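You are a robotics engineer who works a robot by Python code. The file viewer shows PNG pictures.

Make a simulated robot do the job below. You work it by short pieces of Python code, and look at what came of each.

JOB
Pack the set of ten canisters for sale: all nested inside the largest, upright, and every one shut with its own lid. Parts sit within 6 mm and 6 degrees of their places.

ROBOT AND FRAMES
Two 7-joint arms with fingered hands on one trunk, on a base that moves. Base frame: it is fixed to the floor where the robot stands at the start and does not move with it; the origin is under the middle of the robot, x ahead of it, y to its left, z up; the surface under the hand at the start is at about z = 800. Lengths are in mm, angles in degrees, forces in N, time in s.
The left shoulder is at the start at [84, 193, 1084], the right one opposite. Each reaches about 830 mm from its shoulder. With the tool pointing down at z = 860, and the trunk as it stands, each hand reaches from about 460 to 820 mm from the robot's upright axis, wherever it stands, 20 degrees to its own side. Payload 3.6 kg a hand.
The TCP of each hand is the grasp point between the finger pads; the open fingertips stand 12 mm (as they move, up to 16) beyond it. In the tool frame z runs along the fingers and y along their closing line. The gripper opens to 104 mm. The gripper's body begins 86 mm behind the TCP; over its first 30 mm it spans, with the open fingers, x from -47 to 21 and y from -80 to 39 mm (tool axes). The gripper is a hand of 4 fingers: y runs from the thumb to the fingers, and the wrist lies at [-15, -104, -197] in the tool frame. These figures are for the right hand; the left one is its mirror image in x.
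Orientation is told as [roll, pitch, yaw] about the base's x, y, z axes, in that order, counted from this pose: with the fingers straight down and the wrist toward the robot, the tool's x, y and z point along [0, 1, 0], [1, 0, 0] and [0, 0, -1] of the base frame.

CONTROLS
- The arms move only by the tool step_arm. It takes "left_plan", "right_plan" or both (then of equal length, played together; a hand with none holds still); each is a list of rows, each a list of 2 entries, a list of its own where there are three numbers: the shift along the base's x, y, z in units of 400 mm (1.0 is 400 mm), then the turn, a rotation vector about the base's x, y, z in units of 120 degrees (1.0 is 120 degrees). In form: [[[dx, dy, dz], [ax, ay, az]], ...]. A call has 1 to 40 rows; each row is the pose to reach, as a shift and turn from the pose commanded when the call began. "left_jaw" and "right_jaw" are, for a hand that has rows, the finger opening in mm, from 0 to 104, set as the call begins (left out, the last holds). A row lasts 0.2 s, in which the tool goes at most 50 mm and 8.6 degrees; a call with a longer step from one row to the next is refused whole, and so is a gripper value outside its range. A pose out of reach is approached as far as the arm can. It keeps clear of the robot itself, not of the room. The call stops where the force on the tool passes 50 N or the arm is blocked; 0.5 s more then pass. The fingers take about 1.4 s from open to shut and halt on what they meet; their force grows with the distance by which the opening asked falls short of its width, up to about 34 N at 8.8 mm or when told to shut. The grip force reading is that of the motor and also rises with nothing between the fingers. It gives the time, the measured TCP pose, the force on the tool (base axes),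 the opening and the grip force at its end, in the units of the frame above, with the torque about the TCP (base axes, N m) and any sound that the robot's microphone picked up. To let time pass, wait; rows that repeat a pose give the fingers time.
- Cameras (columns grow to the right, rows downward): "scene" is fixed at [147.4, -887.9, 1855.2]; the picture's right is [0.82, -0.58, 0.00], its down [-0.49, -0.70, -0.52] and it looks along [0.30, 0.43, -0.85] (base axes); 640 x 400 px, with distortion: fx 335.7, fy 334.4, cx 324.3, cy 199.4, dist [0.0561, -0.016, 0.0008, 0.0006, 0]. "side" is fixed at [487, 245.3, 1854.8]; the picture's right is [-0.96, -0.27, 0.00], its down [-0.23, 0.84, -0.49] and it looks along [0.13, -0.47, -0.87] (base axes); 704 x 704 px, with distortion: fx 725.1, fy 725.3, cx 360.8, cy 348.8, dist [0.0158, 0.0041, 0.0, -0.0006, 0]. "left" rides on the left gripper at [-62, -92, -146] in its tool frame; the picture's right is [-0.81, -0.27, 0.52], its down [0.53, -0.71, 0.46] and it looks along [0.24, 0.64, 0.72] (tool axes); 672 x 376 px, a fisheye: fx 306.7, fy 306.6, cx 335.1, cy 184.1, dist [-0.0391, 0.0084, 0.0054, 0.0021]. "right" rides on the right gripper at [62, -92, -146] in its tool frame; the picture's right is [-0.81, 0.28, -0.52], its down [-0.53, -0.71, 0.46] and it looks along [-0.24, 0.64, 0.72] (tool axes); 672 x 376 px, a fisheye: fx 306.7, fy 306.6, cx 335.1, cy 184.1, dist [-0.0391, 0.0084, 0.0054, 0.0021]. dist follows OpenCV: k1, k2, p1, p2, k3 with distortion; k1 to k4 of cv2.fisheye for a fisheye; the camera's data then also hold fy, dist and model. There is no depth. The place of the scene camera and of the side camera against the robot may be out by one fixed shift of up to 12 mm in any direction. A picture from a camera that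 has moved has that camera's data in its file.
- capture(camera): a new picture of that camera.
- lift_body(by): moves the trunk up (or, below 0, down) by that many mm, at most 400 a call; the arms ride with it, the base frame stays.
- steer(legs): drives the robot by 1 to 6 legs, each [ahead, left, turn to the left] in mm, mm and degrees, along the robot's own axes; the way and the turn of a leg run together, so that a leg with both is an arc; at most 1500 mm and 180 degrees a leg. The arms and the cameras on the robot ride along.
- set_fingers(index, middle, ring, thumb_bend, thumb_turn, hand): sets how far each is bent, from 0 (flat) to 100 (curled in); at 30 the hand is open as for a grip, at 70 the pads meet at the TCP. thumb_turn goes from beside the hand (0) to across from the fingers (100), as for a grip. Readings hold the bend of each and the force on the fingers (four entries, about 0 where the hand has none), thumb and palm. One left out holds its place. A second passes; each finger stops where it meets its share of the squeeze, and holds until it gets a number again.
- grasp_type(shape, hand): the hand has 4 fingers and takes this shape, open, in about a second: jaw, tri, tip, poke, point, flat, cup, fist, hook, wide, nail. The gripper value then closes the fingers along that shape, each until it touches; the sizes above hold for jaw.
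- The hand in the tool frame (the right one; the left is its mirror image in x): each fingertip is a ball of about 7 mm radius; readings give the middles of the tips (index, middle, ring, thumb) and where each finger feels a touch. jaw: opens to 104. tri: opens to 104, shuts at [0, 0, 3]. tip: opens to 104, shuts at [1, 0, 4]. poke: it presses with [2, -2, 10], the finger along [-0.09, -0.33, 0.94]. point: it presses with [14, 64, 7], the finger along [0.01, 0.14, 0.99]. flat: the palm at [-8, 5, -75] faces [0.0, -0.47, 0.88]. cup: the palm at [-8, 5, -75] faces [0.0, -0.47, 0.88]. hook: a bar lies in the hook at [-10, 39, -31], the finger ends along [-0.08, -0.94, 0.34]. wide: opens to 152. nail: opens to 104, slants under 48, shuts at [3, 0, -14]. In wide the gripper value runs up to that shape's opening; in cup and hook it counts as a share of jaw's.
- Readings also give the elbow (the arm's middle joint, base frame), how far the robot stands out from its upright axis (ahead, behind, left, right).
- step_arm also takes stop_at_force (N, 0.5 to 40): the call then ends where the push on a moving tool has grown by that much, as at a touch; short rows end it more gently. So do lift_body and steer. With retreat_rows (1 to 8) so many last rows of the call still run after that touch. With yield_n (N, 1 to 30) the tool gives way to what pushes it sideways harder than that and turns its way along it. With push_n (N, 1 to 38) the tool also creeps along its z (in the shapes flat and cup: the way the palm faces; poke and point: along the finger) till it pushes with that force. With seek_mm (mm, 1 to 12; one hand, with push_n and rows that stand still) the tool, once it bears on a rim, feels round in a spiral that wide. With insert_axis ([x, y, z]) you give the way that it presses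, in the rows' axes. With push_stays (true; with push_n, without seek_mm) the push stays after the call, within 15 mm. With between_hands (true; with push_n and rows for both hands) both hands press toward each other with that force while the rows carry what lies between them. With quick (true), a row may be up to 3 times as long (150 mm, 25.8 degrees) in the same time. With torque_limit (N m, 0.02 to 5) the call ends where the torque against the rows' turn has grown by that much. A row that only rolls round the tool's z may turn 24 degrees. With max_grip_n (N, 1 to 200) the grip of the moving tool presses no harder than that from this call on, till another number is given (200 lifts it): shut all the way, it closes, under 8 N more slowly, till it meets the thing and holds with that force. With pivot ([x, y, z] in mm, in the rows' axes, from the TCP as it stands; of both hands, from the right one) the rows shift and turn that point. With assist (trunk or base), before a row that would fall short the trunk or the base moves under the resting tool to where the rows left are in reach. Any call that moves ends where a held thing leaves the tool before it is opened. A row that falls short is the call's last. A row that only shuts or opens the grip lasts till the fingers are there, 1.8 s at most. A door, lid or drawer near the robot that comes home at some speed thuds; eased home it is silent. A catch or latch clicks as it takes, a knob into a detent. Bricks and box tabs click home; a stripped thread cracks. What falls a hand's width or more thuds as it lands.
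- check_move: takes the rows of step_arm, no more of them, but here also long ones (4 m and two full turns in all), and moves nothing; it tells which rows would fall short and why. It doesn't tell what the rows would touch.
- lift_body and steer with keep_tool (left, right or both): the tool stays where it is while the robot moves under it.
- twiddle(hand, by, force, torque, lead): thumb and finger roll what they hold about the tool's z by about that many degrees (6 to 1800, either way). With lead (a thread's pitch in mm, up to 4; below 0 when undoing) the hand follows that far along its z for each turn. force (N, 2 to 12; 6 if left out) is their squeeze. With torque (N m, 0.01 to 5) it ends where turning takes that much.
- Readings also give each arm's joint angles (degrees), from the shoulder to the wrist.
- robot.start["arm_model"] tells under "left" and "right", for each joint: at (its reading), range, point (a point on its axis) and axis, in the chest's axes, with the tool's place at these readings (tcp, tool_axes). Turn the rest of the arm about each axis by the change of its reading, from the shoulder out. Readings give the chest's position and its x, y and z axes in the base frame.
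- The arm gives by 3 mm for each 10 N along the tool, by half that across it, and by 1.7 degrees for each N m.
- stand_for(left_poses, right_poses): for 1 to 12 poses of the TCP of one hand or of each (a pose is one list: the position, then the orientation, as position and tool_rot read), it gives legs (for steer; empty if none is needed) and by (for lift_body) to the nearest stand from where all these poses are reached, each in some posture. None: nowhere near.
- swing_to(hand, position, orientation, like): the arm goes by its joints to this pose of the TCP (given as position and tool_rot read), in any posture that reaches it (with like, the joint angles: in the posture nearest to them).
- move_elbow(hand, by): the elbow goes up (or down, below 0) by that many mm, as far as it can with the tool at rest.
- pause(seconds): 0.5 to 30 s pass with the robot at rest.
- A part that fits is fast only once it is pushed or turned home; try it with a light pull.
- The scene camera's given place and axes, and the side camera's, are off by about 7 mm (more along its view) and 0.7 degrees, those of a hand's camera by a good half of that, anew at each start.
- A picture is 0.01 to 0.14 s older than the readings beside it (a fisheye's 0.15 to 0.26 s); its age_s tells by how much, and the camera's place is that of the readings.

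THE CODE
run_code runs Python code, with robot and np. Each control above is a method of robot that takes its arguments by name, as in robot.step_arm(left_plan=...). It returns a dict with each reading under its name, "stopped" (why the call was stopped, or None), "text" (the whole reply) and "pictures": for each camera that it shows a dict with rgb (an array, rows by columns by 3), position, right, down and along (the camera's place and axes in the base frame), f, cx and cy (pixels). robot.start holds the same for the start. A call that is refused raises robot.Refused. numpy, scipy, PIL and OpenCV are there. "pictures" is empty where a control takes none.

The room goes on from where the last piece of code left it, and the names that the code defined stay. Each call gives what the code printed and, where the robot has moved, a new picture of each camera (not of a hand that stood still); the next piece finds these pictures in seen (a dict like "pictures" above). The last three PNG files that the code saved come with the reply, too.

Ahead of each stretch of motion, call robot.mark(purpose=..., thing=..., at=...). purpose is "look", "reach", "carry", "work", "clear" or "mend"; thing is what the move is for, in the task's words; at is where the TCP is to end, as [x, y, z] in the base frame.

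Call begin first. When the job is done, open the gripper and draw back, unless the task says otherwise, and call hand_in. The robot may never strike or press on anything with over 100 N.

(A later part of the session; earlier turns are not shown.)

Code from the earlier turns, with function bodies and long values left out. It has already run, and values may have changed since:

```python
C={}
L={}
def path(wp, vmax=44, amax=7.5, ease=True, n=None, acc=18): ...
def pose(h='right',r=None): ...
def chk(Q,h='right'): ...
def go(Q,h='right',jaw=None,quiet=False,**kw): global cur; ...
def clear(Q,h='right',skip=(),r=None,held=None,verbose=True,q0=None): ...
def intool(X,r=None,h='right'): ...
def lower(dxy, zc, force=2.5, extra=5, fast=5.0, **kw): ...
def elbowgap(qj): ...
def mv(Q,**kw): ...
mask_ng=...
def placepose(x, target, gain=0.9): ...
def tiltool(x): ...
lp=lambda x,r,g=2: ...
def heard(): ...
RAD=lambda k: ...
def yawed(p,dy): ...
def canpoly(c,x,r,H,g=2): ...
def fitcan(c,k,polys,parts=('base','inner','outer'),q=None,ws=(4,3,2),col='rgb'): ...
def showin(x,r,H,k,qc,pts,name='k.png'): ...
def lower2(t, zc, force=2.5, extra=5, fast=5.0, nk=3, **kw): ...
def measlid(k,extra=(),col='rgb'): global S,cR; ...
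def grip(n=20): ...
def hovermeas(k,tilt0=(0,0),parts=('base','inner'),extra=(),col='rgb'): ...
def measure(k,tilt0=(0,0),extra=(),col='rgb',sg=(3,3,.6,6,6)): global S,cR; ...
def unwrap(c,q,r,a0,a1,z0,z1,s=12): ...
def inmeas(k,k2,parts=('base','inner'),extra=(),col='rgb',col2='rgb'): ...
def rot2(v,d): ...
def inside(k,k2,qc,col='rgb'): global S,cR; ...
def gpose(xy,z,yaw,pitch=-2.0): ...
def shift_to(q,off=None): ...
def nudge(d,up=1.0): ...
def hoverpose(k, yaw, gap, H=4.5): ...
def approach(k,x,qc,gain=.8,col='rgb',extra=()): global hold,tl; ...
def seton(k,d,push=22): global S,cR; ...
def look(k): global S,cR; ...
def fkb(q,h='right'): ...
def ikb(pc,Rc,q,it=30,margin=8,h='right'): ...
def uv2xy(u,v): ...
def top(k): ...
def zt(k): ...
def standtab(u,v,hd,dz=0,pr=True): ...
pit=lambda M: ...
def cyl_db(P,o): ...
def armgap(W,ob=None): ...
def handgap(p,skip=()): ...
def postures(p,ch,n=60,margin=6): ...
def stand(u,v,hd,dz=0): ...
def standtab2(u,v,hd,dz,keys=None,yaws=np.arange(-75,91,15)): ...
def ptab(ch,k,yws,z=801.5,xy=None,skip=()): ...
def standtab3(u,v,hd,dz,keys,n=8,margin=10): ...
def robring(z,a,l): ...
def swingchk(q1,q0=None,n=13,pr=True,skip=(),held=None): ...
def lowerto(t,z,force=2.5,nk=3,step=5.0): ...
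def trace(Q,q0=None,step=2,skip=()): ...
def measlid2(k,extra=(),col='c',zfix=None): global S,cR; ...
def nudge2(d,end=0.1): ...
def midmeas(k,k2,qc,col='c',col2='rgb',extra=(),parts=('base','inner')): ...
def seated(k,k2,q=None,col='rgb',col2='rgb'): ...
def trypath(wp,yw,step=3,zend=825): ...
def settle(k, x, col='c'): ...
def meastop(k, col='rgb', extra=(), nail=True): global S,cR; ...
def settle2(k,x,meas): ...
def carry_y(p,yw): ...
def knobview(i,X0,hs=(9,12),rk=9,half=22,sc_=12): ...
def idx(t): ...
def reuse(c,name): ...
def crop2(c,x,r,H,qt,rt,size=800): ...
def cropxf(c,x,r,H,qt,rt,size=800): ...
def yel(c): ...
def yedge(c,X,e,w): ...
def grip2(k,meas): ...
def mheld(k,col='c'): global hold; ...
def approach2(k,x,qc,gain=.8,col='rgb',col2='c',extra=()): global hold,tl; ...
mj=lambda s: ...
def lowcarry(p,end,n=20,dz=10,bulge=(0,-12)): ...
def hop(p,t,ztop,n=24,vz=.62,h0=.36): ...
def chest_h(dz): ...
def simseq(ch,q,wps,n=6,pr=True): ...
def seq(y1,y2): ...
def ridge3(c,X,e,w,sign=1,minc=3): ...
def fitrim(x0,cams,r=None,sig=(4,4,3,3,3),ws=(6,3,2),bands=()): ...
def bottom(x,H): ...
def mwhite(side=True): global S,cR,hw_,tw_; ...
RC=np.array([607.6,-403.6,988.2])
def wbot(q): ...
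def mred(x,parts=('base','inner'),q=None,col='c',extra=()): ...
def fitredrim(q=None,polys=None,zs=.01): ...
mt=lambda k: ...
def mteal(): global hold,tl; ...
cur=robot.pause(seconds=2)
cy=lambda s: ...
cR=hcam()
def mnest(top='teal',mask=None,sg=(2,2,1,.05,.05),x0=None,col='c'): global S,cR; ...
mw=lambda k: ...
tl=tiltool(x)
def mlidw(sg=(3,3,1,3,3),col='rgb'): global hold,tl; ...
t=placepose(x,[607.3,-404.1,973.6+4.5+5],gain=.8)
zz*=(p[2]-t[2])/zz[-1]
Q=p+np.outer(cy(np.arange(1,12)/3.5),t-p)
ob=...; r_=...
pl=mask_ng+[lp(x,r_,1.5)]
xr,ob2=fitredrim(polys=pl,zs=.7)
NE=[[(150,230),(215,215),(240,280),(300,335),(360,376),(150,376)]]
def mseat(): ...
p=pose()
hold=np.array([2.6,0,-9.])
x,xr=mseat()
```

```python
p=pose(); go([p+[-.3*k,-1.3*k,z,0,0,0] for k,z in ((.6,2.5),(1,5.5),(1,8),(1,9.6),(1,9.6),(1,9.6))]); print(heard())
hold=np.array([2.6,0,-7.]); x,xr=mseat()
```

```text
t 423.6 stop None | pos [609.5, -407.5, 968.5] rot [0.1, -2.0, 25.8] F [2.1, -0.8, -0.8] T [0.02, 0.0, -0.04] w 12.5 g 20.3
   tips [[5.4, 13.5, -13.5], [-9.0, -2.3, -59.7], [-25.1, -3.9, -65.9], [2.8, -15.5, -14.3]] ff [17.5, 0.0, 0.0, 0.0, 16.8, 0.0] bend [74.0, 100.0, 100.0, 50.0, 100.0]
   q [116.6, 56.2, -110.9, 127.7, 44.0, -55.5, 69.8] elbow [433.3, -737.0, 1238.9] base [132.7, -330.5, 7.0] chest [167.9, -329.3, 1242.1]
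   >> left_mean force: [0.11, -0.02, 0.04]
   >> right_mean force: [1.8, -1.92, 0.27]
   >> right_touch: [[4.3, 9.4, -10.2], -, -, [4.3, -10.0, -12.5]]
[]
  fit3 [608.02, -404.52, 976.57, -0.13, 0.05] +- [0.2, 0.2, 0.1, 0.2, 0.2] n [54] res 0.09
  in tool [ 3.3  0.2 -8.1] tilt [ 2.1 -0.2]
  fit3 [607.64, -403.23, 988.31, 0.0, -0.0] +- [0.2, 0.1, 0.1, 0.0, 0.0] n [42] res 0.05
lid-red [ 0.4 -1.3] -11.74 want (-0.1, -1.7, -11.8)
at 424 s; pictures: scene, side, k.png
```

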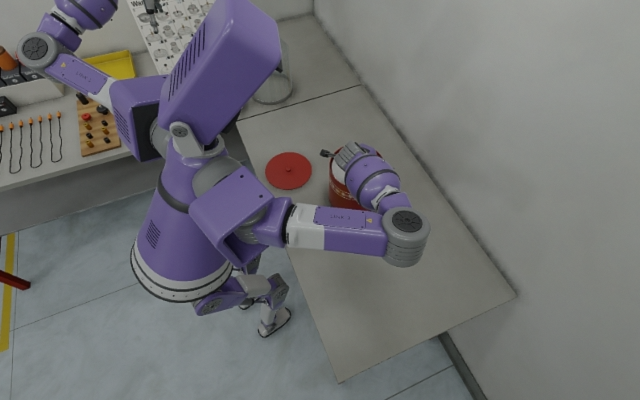

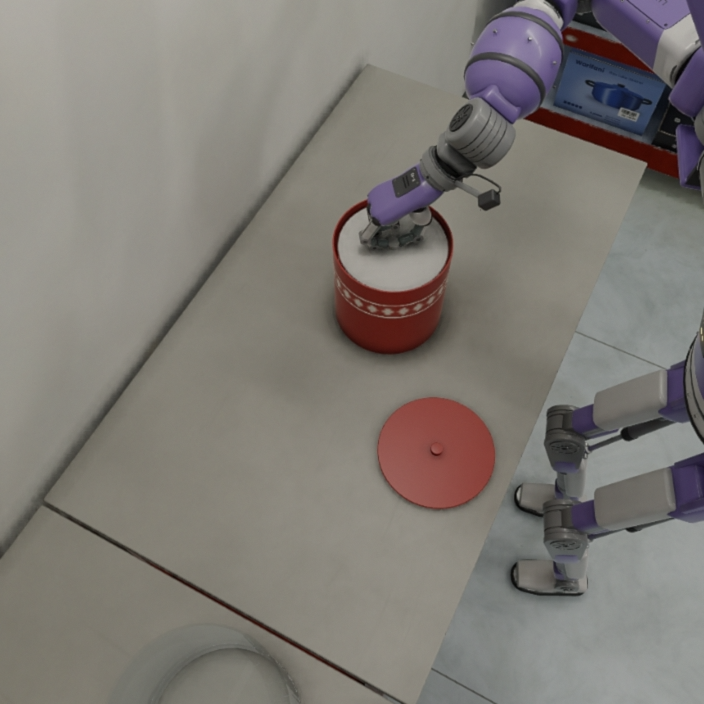

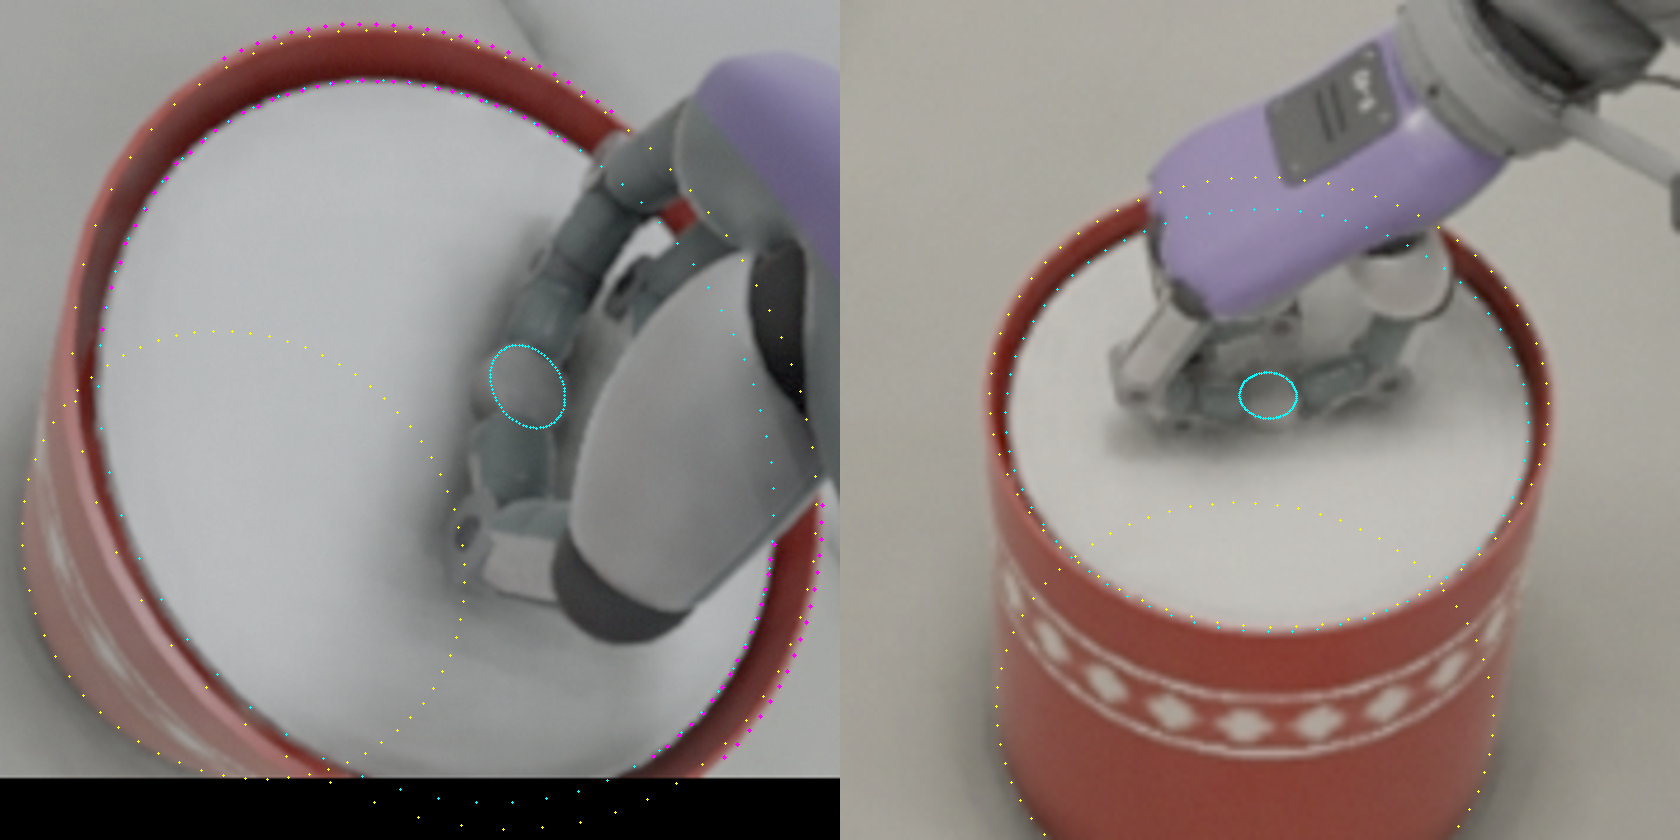

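```python
p=pose(); go([p+[.3,-.3,z,0,0,0] for z in np.arange(1,9)*.6],stop_at_force=4); print(heard())
x,xr=mseat()
```

```text
t 425.3 stop stopped in row 6 (right hand): the force on the tool changed by as much as was asked; the commanded pose now lies on the row's line, as far along as the tool got | pos [609.8, -407.6, 968.9] rot [0.1, -2.0, 25.8] F [-0.2, -0.7, -1.0] T [0.02, -0.03, -0.02] w 11.5 g 20.4
   tips [[5.4, 13.5, -13.5], [-9.0, -2.3, -59.7], [-25.1, -3.9, -65.9], [4.4, -15.2, -15.0]] ff [16.4, 0.1, 0.0, 0.0, 16.6, 0.0] bend [74.0, 100.0, 100.0, 50.0, 100.0]
   q [116.5, 56.3, -110.8, 127.6, 44.1, -55.4, 69.6] elbow [433.3, -737.0, 1238.9] base [132.6, -330.6, 7.0] chest [167.6, -329.2, 1242.2]
   >> right_touch: [[4.7, 8.6, -11.9], -, -, [3.6, -9.6, -13.1]]
[]
  fit3 [608.18, -404.52, 976.55, -0.09, 0.26] +- [0.2, 0.2, 0.1, 0.2, 0.2] n [54] res 0.12
  in tool [ 3.5  0.1 -7.6] tilt [ 2.3 -0.1]
  fit3 [607.59, -403.2, 988.21, -0.0, 0.0] +- [0.3, 0.1, 0.1, 0.0, 0.0] n [42] res 0.07
lid-red [ 0.6 -1.3] -11.66 want (-0.1, -1.7, -11.8)
at 425 s; pictures: scene, side, k.png
```

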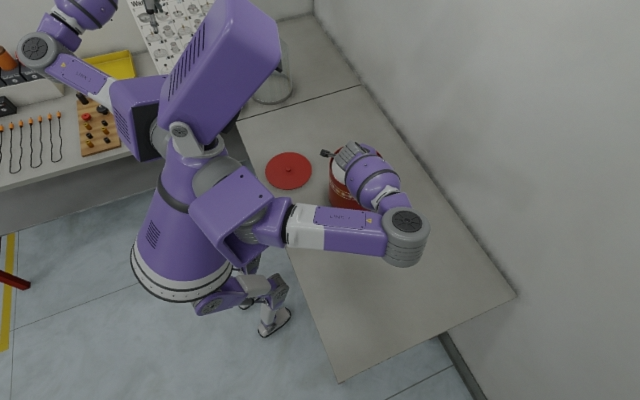

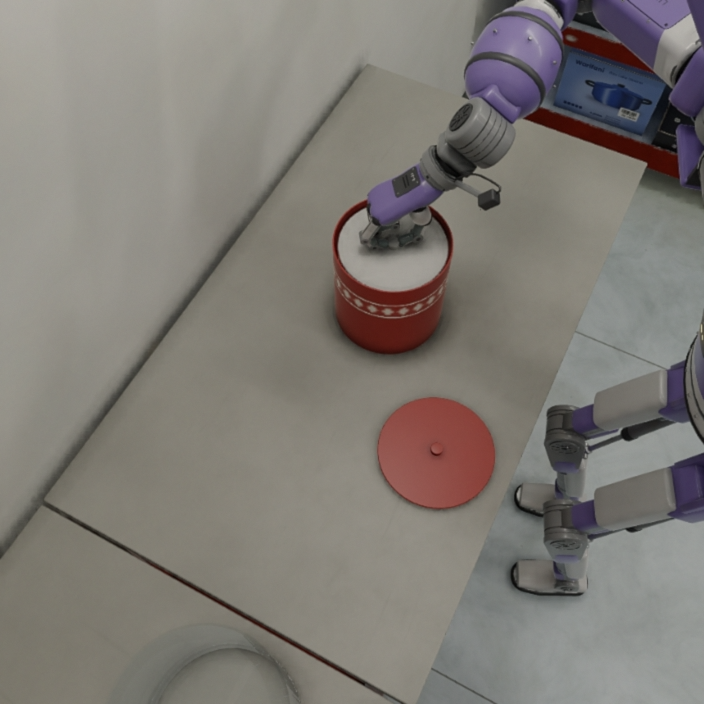

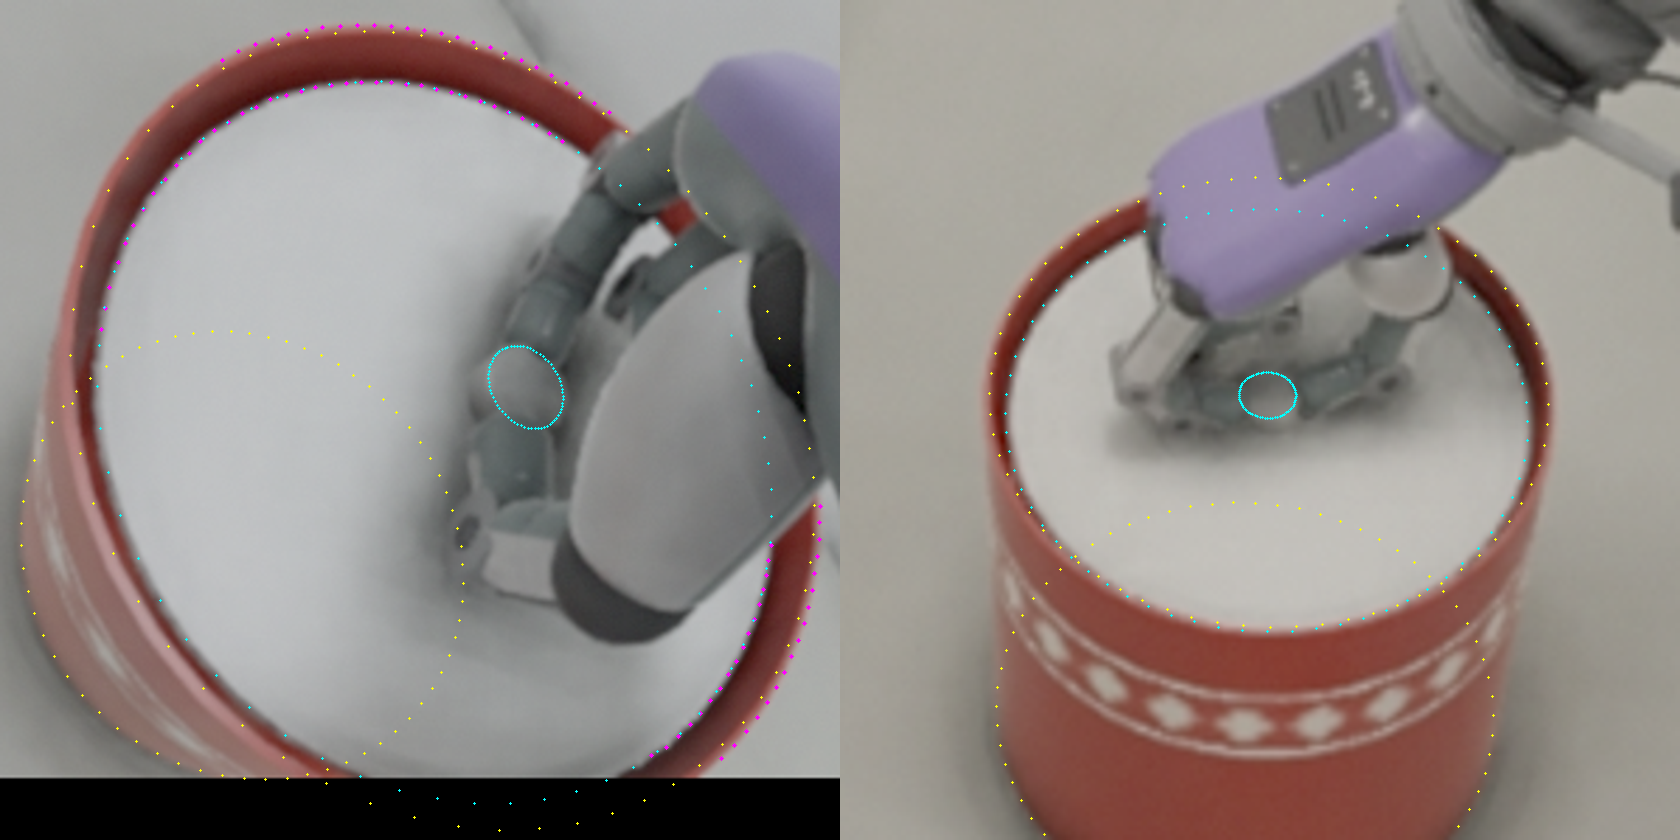

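```python
p=pose()
for yl in (30,45,60):
    tg=gpose(L['red'][:2],826,yl)
    Q=path([p,p+[0,2,32,0,0,0],[580,-350,1025,0,-2,26+(yl-26)*.2],[510,-232,985,0,-2,26+(yl-26)*.75],np.r_[tg[:2]+[4,-8],885,tg[3:]],tg],acc=14)
    print(yl); clear(np.vstack([Q[2:],tg-[0,0,26,0,0,0]])); qq=trace(np.vstack([Q,tg-[0,0,26,0,0,0]]),step=4); print(elbowgap(qq)); chk(np.vstack([Q,tg-[0,0,26,0,0,0]]))
```

```text
30
rows 12 ikerr 0.2 {'hand': (40, 'red', 0), 'fore': (48, 'red', 11), 'upper': (131, 'red', 11)} q [  93.    3. -121.  106.   20.  -73.  106.] elbow [ 498. -474. 1120.]
0 [ 610 -407  982    0   -2   26] q [ 118   57 -110  128   47  -56   69] elb [ 433 -737 1247] e 0.0 arm 137 hand (0, 'red')
4 [ 550 -299 1017    0   -2   28] q [ 121   36 -105  133   49  -72   86] elb [ 494 -645 1270] e 0.0 arm 179 hand (44, 'red')
8 [ 484 -191  922    0   -2   30] q [ 107   10 -111  123   34  -80  102] elb [ 521 -506 1199] e 0.0 arm 114 hand (111, 'red')
12 [ 474 -171  826    0   -2   30] q [  96    4 -119  110   23  -75  106] elb [ 504 -476 1136] e 0.2 arm 61 hand (131, 'red')
13 [ 474 -171  800    0   -2   30] q [  93    3 -121  106   20  -73  106] elb [ 498 -474 1121] e 0.0 arm 48 hand (131, 'red')
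((68, 'red'), np.float64(1046.7959108505556))
check: every row is in reach
45
rows 12 ikerr 0.2 {'hand': (40, 'red', 0), 'fore': (34, 'red', 11), 'upper': (134, 'red', 11)} q [  92.    9. -119.  107.   17.  -61.   91.] elbow [ 500. -504. 1117.]
0 [ 610 -407  982    0   -2   26] q [ 118   57 -110  128   47  -56   69] elb [ 433 -737 1247] e 0.0 arm 137 hand (0, 'red')
4 [ 550 -299 1017    0   -2   34] q [ 121   38 -105  133   50  -66   79] elb [ 489 -656 1270] e 0.0 arm 176 hand (44, 'red')
8 [ 484 -190  922    0   -2   44] q [ 107   15 -111  123   33  -68   88] elb [ 521 -534 1200] e 0.0 arm 107 hand (106, 'red')
12 [ 474 -171  826    0   -2   45] q [  95    9 -117  111   20  -63   90] elb [ 506 -506 1133] e 0.2 arm 45 hand (109, 'red')
13 [ 474 -171  800    0   -2   45] q [  92    9 -119  107   17  -61   91] elb [ 500 -504 1117] e 0.0 arm 34 hand (106, 'red')
((77, 'red'), np.float64(1043.4330674008938))
check: every row is in reach
60
rows 12 ikerr 0.2 {'hand': (40, 'red', 0), 'fore': (18, 'red', 11), 'upper': (140, 'red', 11)} q [  91.   13. -117.  106.   20.  -48.   73.] elbow [ 499. -527. 1116.]
0 [ 610 -407  982    0   -2   26] q [ 118   57 -110  128   47  -56   69] elb [ 433 -737 1247] e 0.0 arm 137 hand (0, 'red')
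4 [ 550 -299 1017    0   -2   41] q [ 121   40 -106  132   52  -60   71] elb [ 484 -666 1270] e 0.0 arm 174 hand (44, 'red')
8 [ 485 -190  922    0   -2   59] q [ 108   19 -110  122   36  -55   71] elb [ 519 -557 1203] e 0.0 arm 103 hand (98, 'red')
12 [ 474 -170  826    0   -2   60] q [  95   14 -115  110   23  -51   73] elb [ 506 -530 1133] e 0.2 arm 32 hand (81, 'red')
13 [ 474 -170  800    0   -2   60] q [  91   13 -117  106   20  -48   73] elb [ 500 -527 1116] e 0.0 arm 18 hand (77, 'red')
((89, 'red'), np.float64(1041.9643774007286))
check: every row is in reach
at 425 s; pictures: scene, side
```

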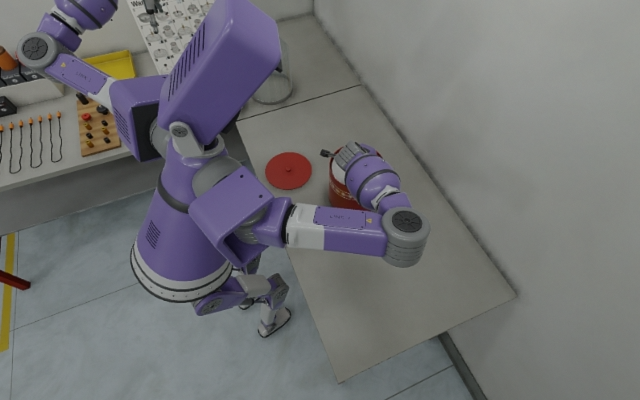

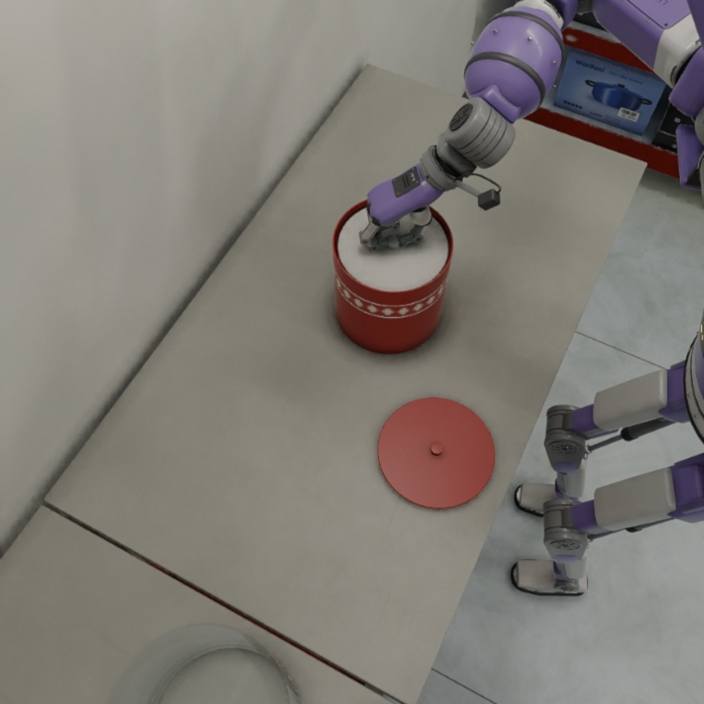

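```python
robot.mark(purpose='clear',thing='white lid',at=[609.,-405.,1005.])
go([pose()]*2,jaw=26)
if max(cur['right_finger forces'])>3: raise RuntimeError('still touching')
p=pose(); tg=gpose(L['red'][:2],828,26)
robot.mark(purpose='reach',thing='red lid',at=[float(tg[0]),float(tg[1]),802.])
Q=path([p,p+[0,2,32,0,0,0],[580,-350,1025,0,-2,26],[510,-232,985,0,-2,26],np.r_[tg[:2]+[4,-8],885,tg[3:]],tg],acc=14)
mv(np.vstack([Q,Q[-1:]]))
x=measlid2('red'); clear([pose(),pose()-[0,0,28,0,0,0]])
```

```text
t 427.0 stop None | pos [609.1, -407.7, 970.1] rot [0.1, -2.0, 26.0] F [0.1, 0.2, 0.6] T [0.02, 0.02, -0.01] w 27.6 g 0.1
   tips [[2.4, 21.6, -14.5], [-8.7, -4.0, -49.0], [-24.7, -7.0, -54.1], [2.3, -22.1, -14.5]] ff [0.0, 0.0, 0.1, 0.0, 0.3, 0.0] bend [71.0, 93.0, 95.0, 50.0, 100.0]
   q [116.6, 56.4, -110.8, 127.7, 44.2, -55.4, 69.4] elbow [433.1, -735.3, 1242.2] base [132.6, -330.6, 7.0] chest [167.6, -329.1, 1242.2]
   >> left_mean force: [-0.11, -0.04, 0.16]
   >> right_mean force: [-0.04, 0.49, 0.15]
   >> right_touch: [-, -, -, [0.1, -21.8, -7.3]]
t 430.0 stop None | pos [473.5, -171.0, 827.8] rot [-0.1, -1.9, 25.9] F [-0.9, 0.5, 0.3] T [0.01, 0.0, 0.01] w 27.1 g 0.0
   tips [[2.4, 21.6, -14.5], [-9.0, -4.6, -46.8], [-24.7, -7.0, -54.1], [2.1, -21.0, -14.8]] ff [0.1, 0.0, 0.1, 0.1, 0.1, 0.1] bend [71.0, 93.0, 95.0, 50.0, 100.0]
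   q [93.2, 3.6, -116.3, 109.4, 22.7, -79.7, 105.8] elbow [501.5, -475.2, 1123.3] base [132.6, -330.5, 7.0] chest [167.7, -329.0, 1241.9]
  fit3 [471.27, -169.88, 806.25, -0.11, 0.0] +- [0.1, 0.1, 0.1, 0.2, 0.1] n [69] res 0.10
  in tool [ 2.  -2.2 21.5] shift [-0.7 -0.1]
rows 2 ikerr 0.0 {'hand': (131, 'red', 1), 'fore': (47, 'red', 1), 'upper': (124, 'red', 1)} q [  90.    3. -119.  105.   20.  -77.  107.] elbow [ 493. -473. 1108.]
at 430 s; pictures: scene, right, side, k.png
```

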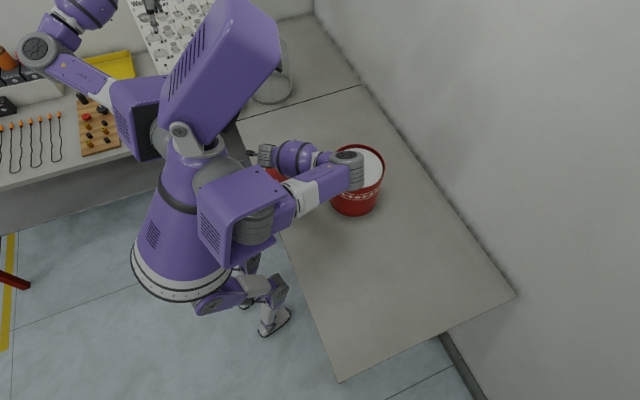

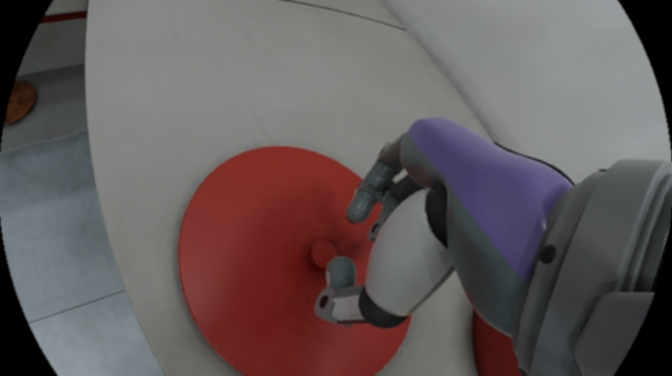

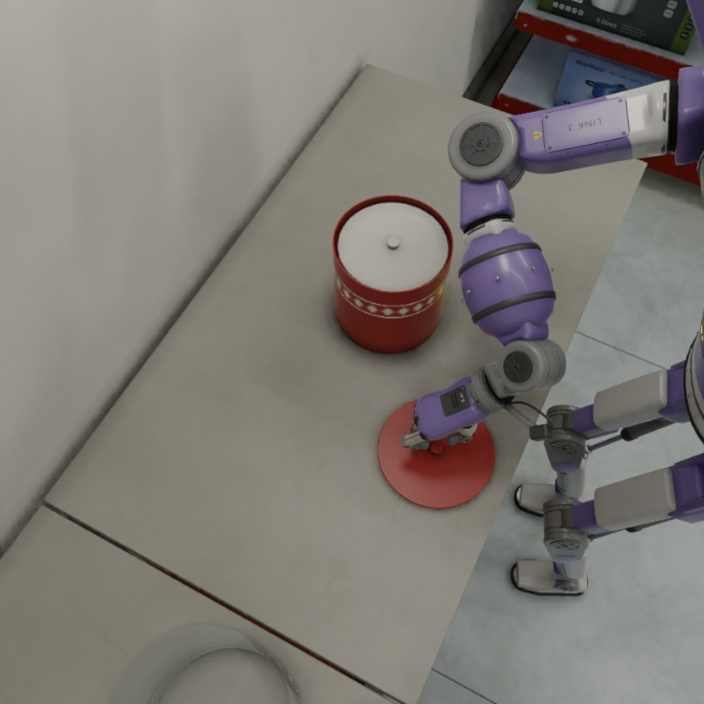

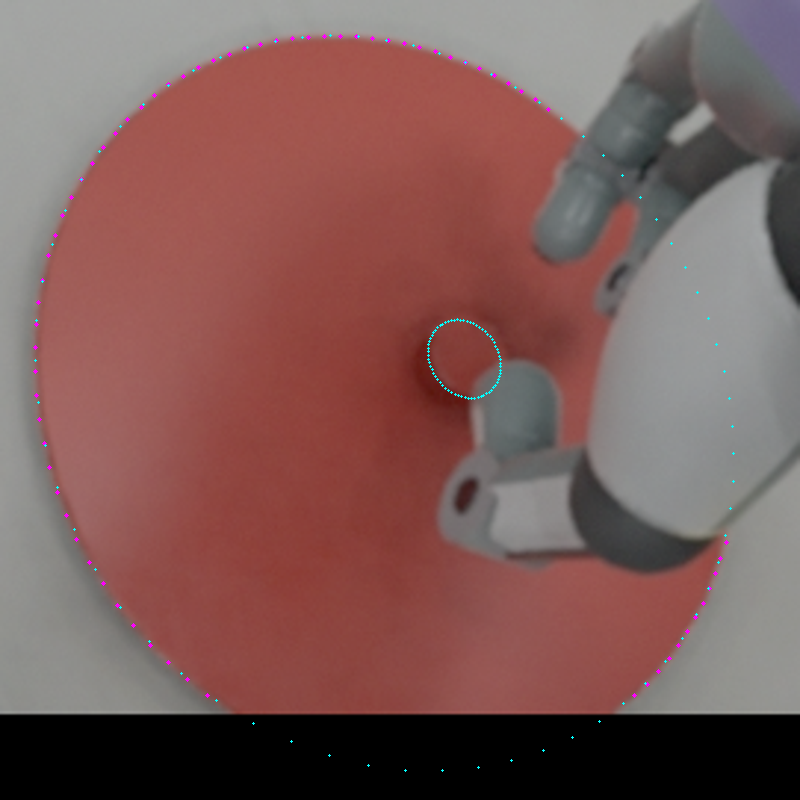

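```python
x[2]=807.5
x=settle2('red',x,measlid2)
```

```text
None [ 473.1 -171.1  801.1    0.    -2.    26. ] [-0.7, 0.8, -0.3] [0.0, 0.0, 0.0, 0.0, 0.0, 0.1]
  fit3 [472.86, -170.83, 806.19, -0.04, -0.02] +- [0.1, 0.1, 0.1, 0.1, 0.1] n [70] res 0.08
  in tool [ 0.3  0.1 -5.1] shift [ 1.3 -1. ]
t 433.0 stop stopped in row 5 (right hand): the force on the tool changed by as much as was asked; the commanded pose now lies on the row's line, as far along as the tool got | pos [474.7, -172.0, 801.2] rot [0.0, -2.0, 26.0] F [0.3, 0.6, 1.0] T [0.0, 0.0, -0.01] w 26.5 g 0.1
   tips [[2.4, 21.6, -14.5], [-9.0, -4.6, -46.8], [-24.7, -7.0, -54.1], [3.6, -21.2, -15.9]] ff [0.0, 0.0, 0.0, 0.0, 1.0, 0.0] bend [71.0, 93.0, 95.0, 50.0, 100.0]
   q [87.8, 4.6, -115.6, 105.9, 18.1, -78.4, 103.3] elbow [486.3, -480.7, 1094.7] base [132.7, -330.5, 7.0] chest [167.8, -329.2, 1241.7]
   >> right_touch: [-, -, -, [1.1, -21.8, -7.7]]
  fit3 [473.29, -170.78, 808.03, -0.07, -0.11] +- [0.1, 0.1, 0.1, 0.1, 0.1] n [70] res 0.08
  in tool [ 1.7 -0.5 -6.9] shift [ 0.2 -0. ]
at 433 s; pictures: scene, right, side, k.png
```

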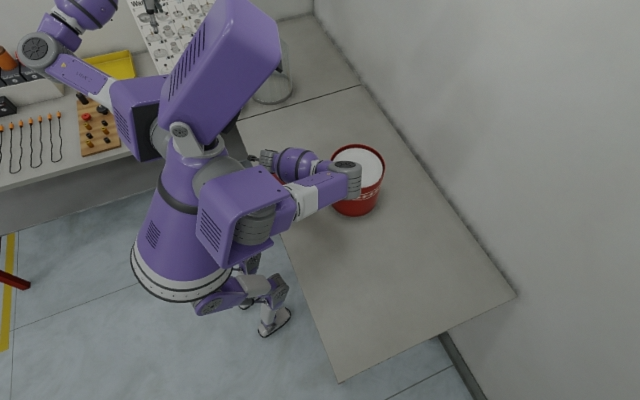

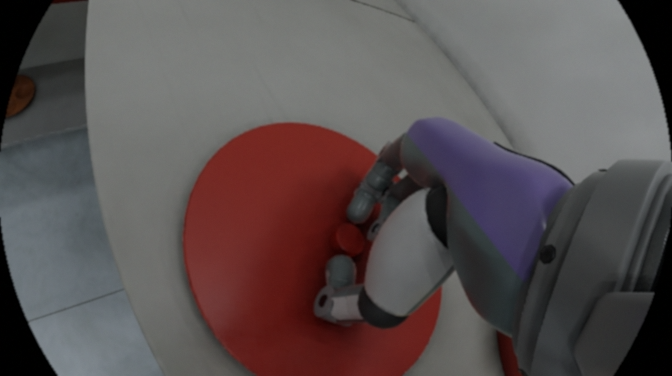

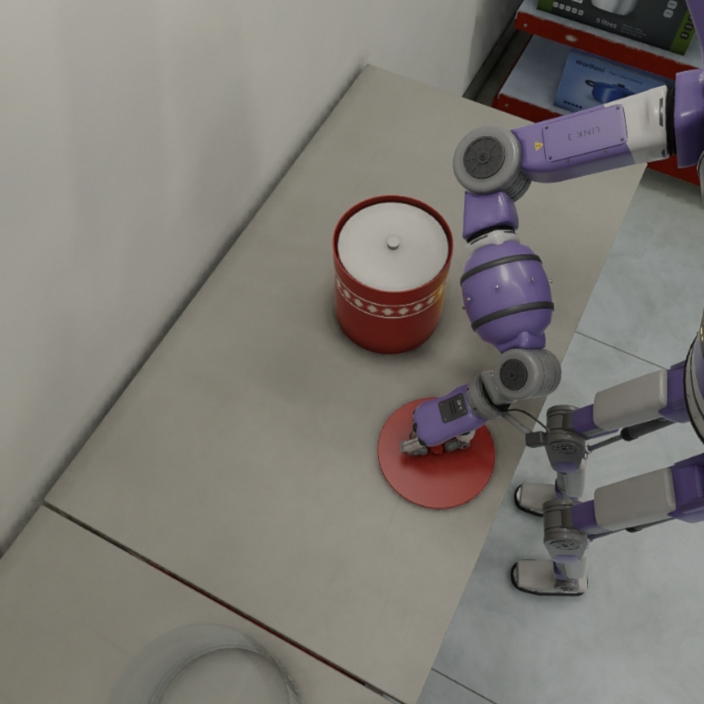

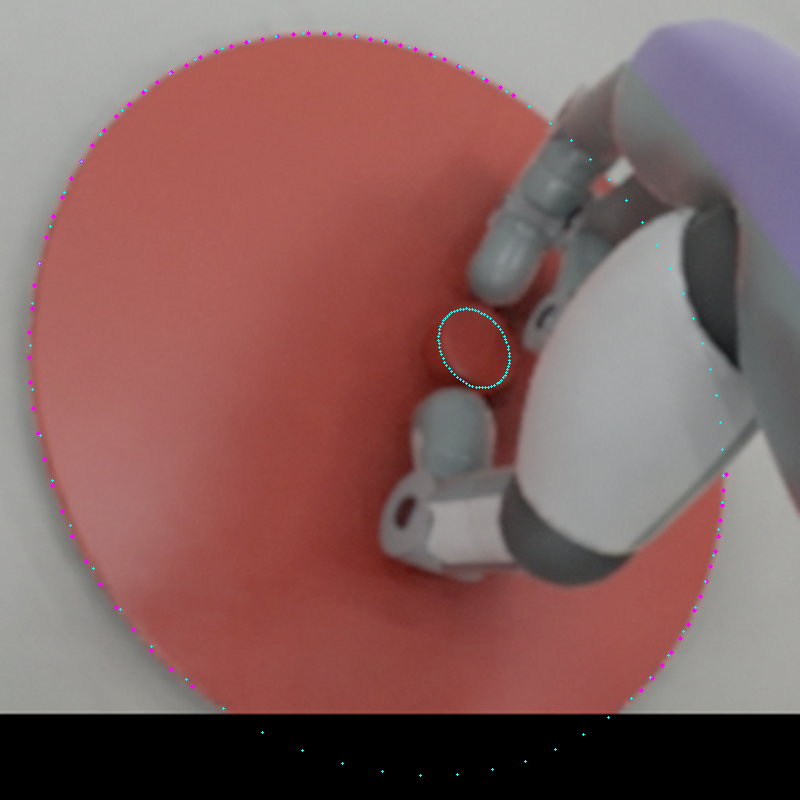

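```python
grip(13); x=mheld('red')
hold=intool(x)+[0,0,.6]; tl=tiltool(x); p=pose(); C['red']=[607.5,-403.3,988.2,C['red'][3]]
t=hoverpose('red',26,24); print(t)
Q=path([p,p+[0,-1,40,0,0,0],[484,-188,945,0,-2,26],[515,-240,1020,0,-2,26],np.r_[t[:2]+[-20,36],1024,t[3:]],t],acc=12,vmax=40)
clear(Q,held=(91,4)); trace(Q,step=3); chk(Q)
```

```text
t 435.1 stop None | pos [474.7, -171.6, 800.8] rot [0.1, -2.1, 25.9] F [-1.0, 1.1, 3.1] T [0.02, -0.01, 0.04] w 13.4 g 12.6
   tips [[4.1, 13.2, -14.9], [-9.2, -3.5, -57.6], [-25.2, -6.0, -63.7], [2.9, -14.9, -15.1]] ff [12.1, 0.0, 0.1, 0.1, 13.6, 0.1] bend [74.0, 100.0, 100.0, 50.0, 100.0]
   q [87.7, 4.7, -115.6, 105.8, 17.9, -78.3, 103.3] elbow [486.3, -480.7, 1094.7] base [132.6, -330.5, 7.0] chest [167.6, -329.2, 1241.7]
   >> left_mean force: [0.11, 0.17, 0.0]
   >> right_mean force: [0.01, -0.54, 3.79]
   >> right_touch: [[3.7, 8.4, -13.2], -, -, [2.5, -9.8, -13.8]]
  fit3 [473.14, -169.98, 807.88, -0.09, -0.12] +- [0.1, 0.1, 0.1, 0.1, 0.1] n [71] res 0.07
  in tool [ 2.1 -0.4 -7.1] tilt [ 2.  -0.2]
[ 609.  -404.9 1010.2    0.2   -2.    26. ]
rows 14 ikerr 0.2 {'hand': (28, 'red', 13), 'fore': (48, 'red', 0), 'upper': (123, 'red', 0), 'held': (18, 'red', 13)} q [111.  58. -95. 129.  52. -63.  62.] elbow [ 428. -743. 1228.]
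0 [ 475 -172  813    0   -2   26] q [  89    5 -115  107   19  -79  103] elb [ 492 -484 1101] e 0.2 arm 48 hand (129, 'red')
3 [ 479 -181  911    0   -2   26] q [  99    8 -106  120   31  -87  100] elb [ 513 -498 1156] e 0.0 arm 100 hand (120, 'red')
6 [ 508 -227 1014    0   -2   26] q [110  20 -94 130  47 -89  93] elb [ 520 -558 1222] e 0.0 arm 169 hand (108, 'red')
9 [ 567 -329 1024    0   -2   26] q [112  44 -94 133  50 -76  76] elb [ 478 -681 1232] e 0.0 arm 181 hand (41, 'red')
12 [ 605 -398 1014    0   -2   26] q [111  57 -95 130  52 -65  63] elb [ 433 -738 1229] e 0.0 arm 168 hand (32, 'red')
13 [ 609 -405 1010    0   -2   26] q [111  58 -95 129  52 -63  62] elb [ 428 -743 1228] e 0.1 arm 165 hand (28, 'red')
check: every row is in reach
at 435 s; pictures: scene, right, side
```

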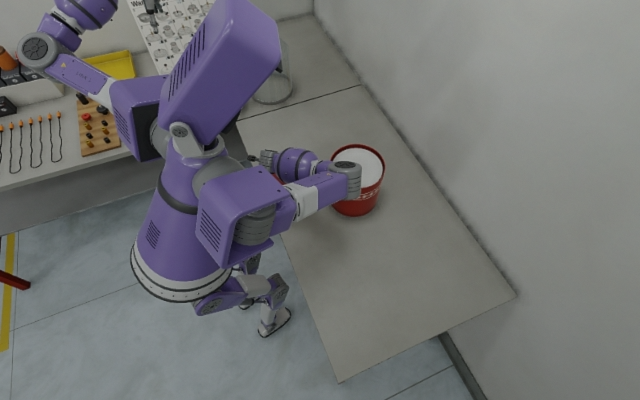

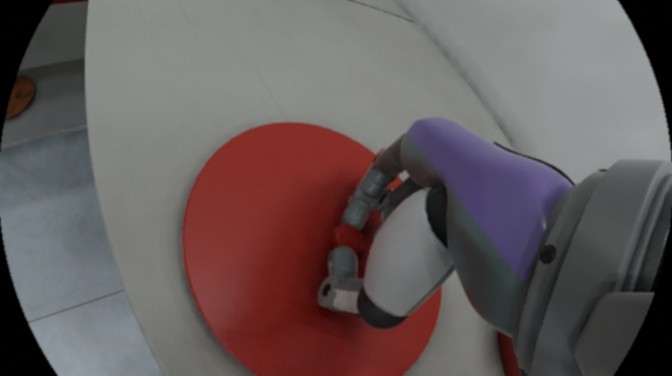

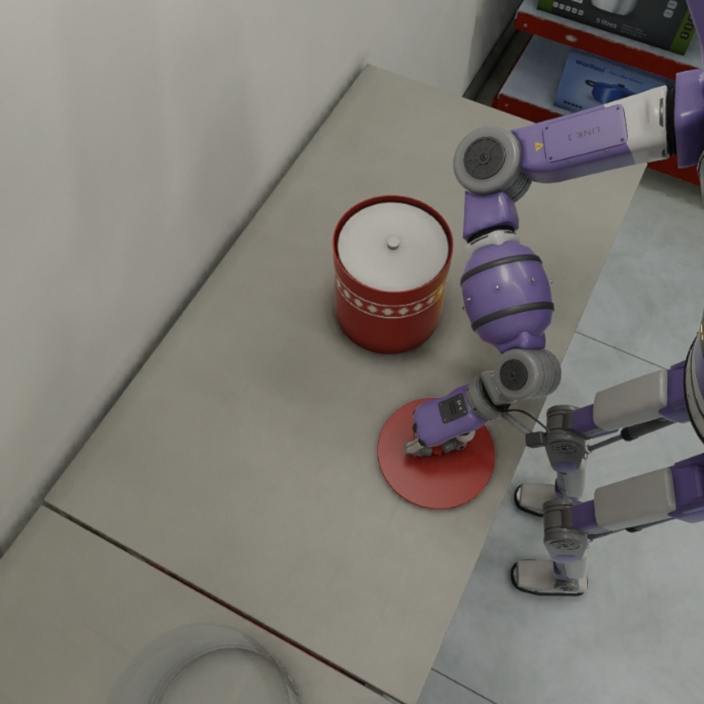

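```python
t=hoverpose('red',26,8.5)
robot.mark(purpose='carry',thing='red lid',at=[float(t[0]),float(t[1]),985.])
Q=path([p,p+[0,-1,40,0,0,0],[484,-188,945,0,-2,26],[515,-240,1020,0,-2,26],np.r_[t[:2]+[-14,25],1022,t[3:]],np.r_[t[:2]+[-1,2],t[2]+10,t[3:]],t],acc=11,vmax=40)
print(np.round(Q[-5:]))
mv(np.vstack([Q,Q[-1:],Q[-1:]]))
x,r_,ob=measure('red',tl,col='c',sg=(2,2,.5,1.5,1.5),extra=[[(120,230),(195,215),(225,280),(290,345),(330,376),(120,376)]])
qc,uv=fitcan(cR,'red',mask_ng+[lp(x,r_,3)],('base',),q=RC,col='c'); showin(x,r_,0,'red',qc,np.vstack([uv,ob[0][2]]))
print('lid-can',x[:2]-qc[:2],'by reading',x[:2]-[607.5,-403.2],'over',x[2]-qc[2])
```

```text
[[ 577. -348. 1022.    0.   -2.   26.]
 [ 593. -376. 1022.    0.   -2.   26.]
 [ 604. -395. 1015.    0.   -2.   26.]
 [ 608. -404. 1003.    0.   -2.   26.]
 [ 609. -405.  995.    0.   -2.   26.]]
t 438.6 stop None | pos [607.9, -403.4, 994.3] rot [-0.1, -2.1, 26.0] F [-0.2, -0.5, -0.4] T [0.04, 0.0, 0.01] w 11.9 g 13.5
   tips [[4.1, 13.2, -14.9], [-9.7, -3.8, -58.9], [-24.4, -5.8, -65.5], [2.9, -14.9, -15.1]] ff [11.2, 0.1, 0.0, 0.0, 11.2, 0.0] bend [74.0, 100.0, 100.0, 50.0, 100.0]
   q [107.1, 57.8, -94.7, 128.8, 48.6, -63.2, 62.4] elbow [428.1, -740.5, 1213.9] base [132.6, -330.5, 7.0] chest [167.7, -329.1, 1241.9]
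   >> left_mean force: [0.22, 0.24, 0.06]
   >> right_mean force: [0.23, -0.37, -1.12]
   >> right_touch: [[2.9, 8.7, -12.8], -, -, [3.6, -10.0, -14.6]]
  fit3 [606.4, -401.41, 1000.6, -0.3, 0.24] +- [0.3, 0.2, 0.1, 0.2, 0.2] n [54] res 0.08
  in tool [ 2.4 -0.2 -6.3] tilt [ 2.4 -0.1]
  can red [607.24, -401.87, 988.2] n [23] res [0.0]
lid-can [-0.8  0.5] by reading [-1.1  1.8] over 12.404117235549165
at 439 s; pictures: scene, right, side, k.png
```

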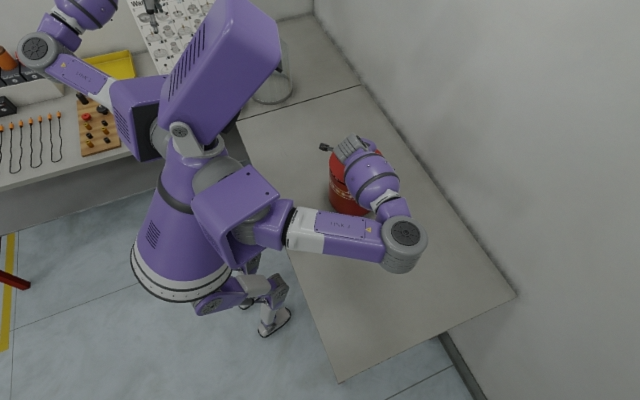

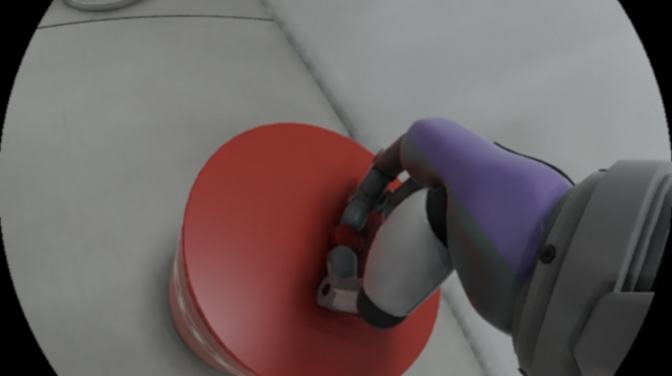

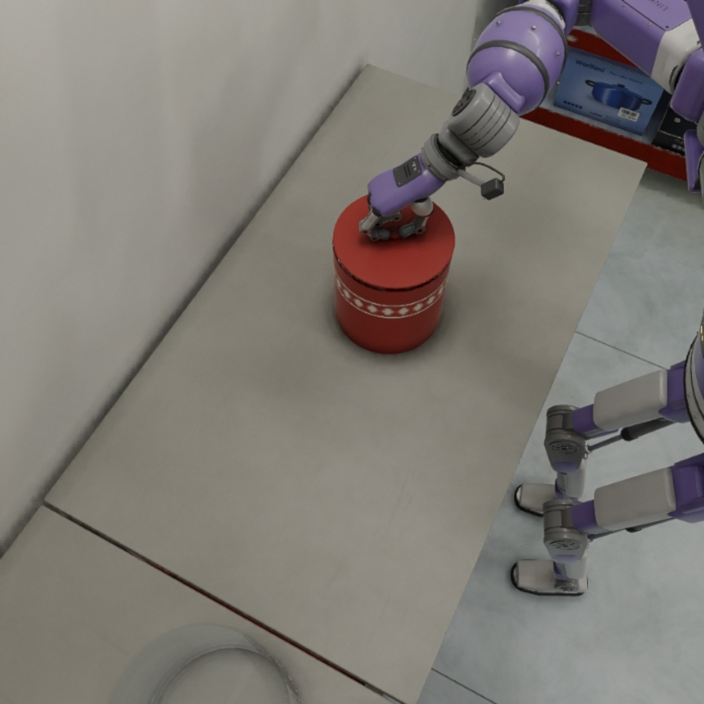

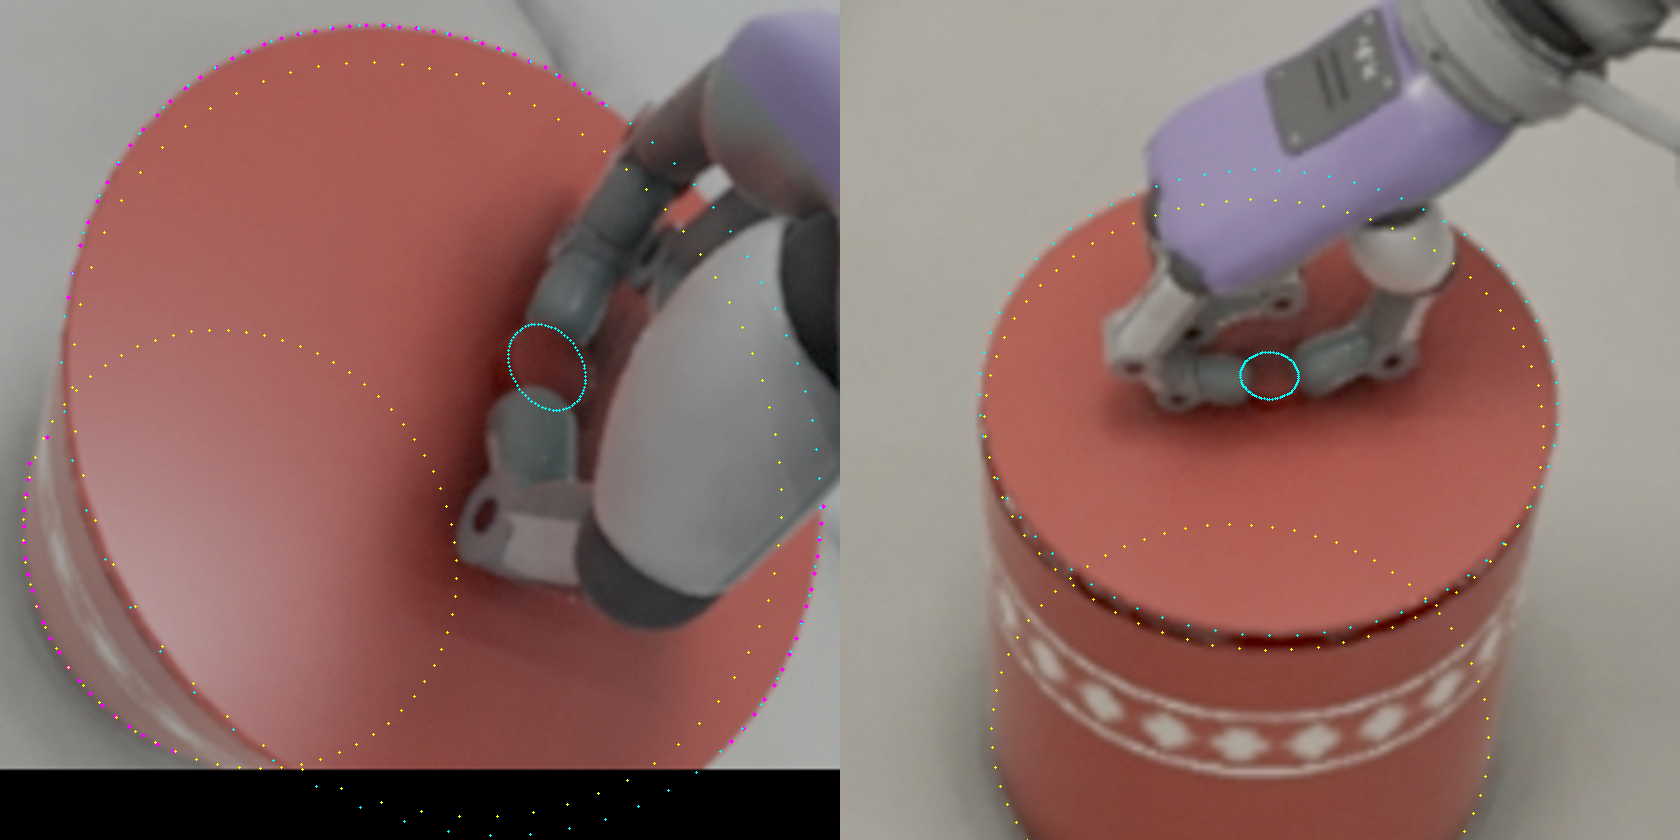

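```python
hold=intool(x); tl=tiltool(x); NR=[[(120,230),(195,215),(225,280),(290,345),(330,376),(120,376)]]
r=lower([.9,-1.0],988.2+3.5+hold[2],force=3)
def mredlid():
    x,r_,ob=measure('red',tl,col='c',sg=(2,2,.7,1,1),extra=NR)
    qc,uv=fitcan(cR,'red',mask_ng+[lp(x,r_,3)],('base',),q=RC,col='c'); showin(x,r_,0,'red',qc,np.vstack([uv,ob[0][2]]))
    print('lid-can',x[:2]-qc[:2],'by reading',x[:2]-[607.5,-403.2],'over',x[2]-qc[2]); return x
x=mredlid()
```

```text
t 440.8 stop stopped in row 9 (right hand): the force on the tool changed by as much as was asked; the commanded pose now lies on the row's line, as far along as the tool got | pos [609.9, -405.0, 984.7] rot [-0.1, -2.1, 26.0] F [0.3, 0.1, 0.2] T [0.02, -0.04, 0.02] w 12.2 g 12.6
   tips [[4.1, 13.2, -14.9], [-9.7, -3.8, -58.9], [-24.4, -5.8, -65.5], [2.9, -14.9, -15.1]] ff [12.0, 0.1, 0.0, 0.0, 11.6, 0.1] bend [74.0, 100.0, 100.0, 50.0, 100.0]
   q [105.8, 57.8, -95.0, 128.2, 47.1, -62.4, 62.5] elbow [426.9, -739.9, 1215.0] base [132.6, -330.6, 7.0] chest [167.7, -329.1, 1241.9]
   >> right_touch: [[3.0, 7.8, -11.3], -, -, [3.9, -10.2, -14.0]]
  fit3 [607.94, -402.81, 991.12, -0.2, -0.42] +- [0.3, 0.2, 0.1, 0.2, 0.2] n [54] res 0.07
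  in tool [ 2.8 -0.6 -6.5] tilt [ 1.8 -0.3]
  can red [607.61, -402.56, 988.2] n [22] res [-0.01]
lid-can [ 0.3 -0.2] by reading [0.4 0.4] over 2.9217665553685492
at 441 s; pictures: scene, right, side, k.png
```

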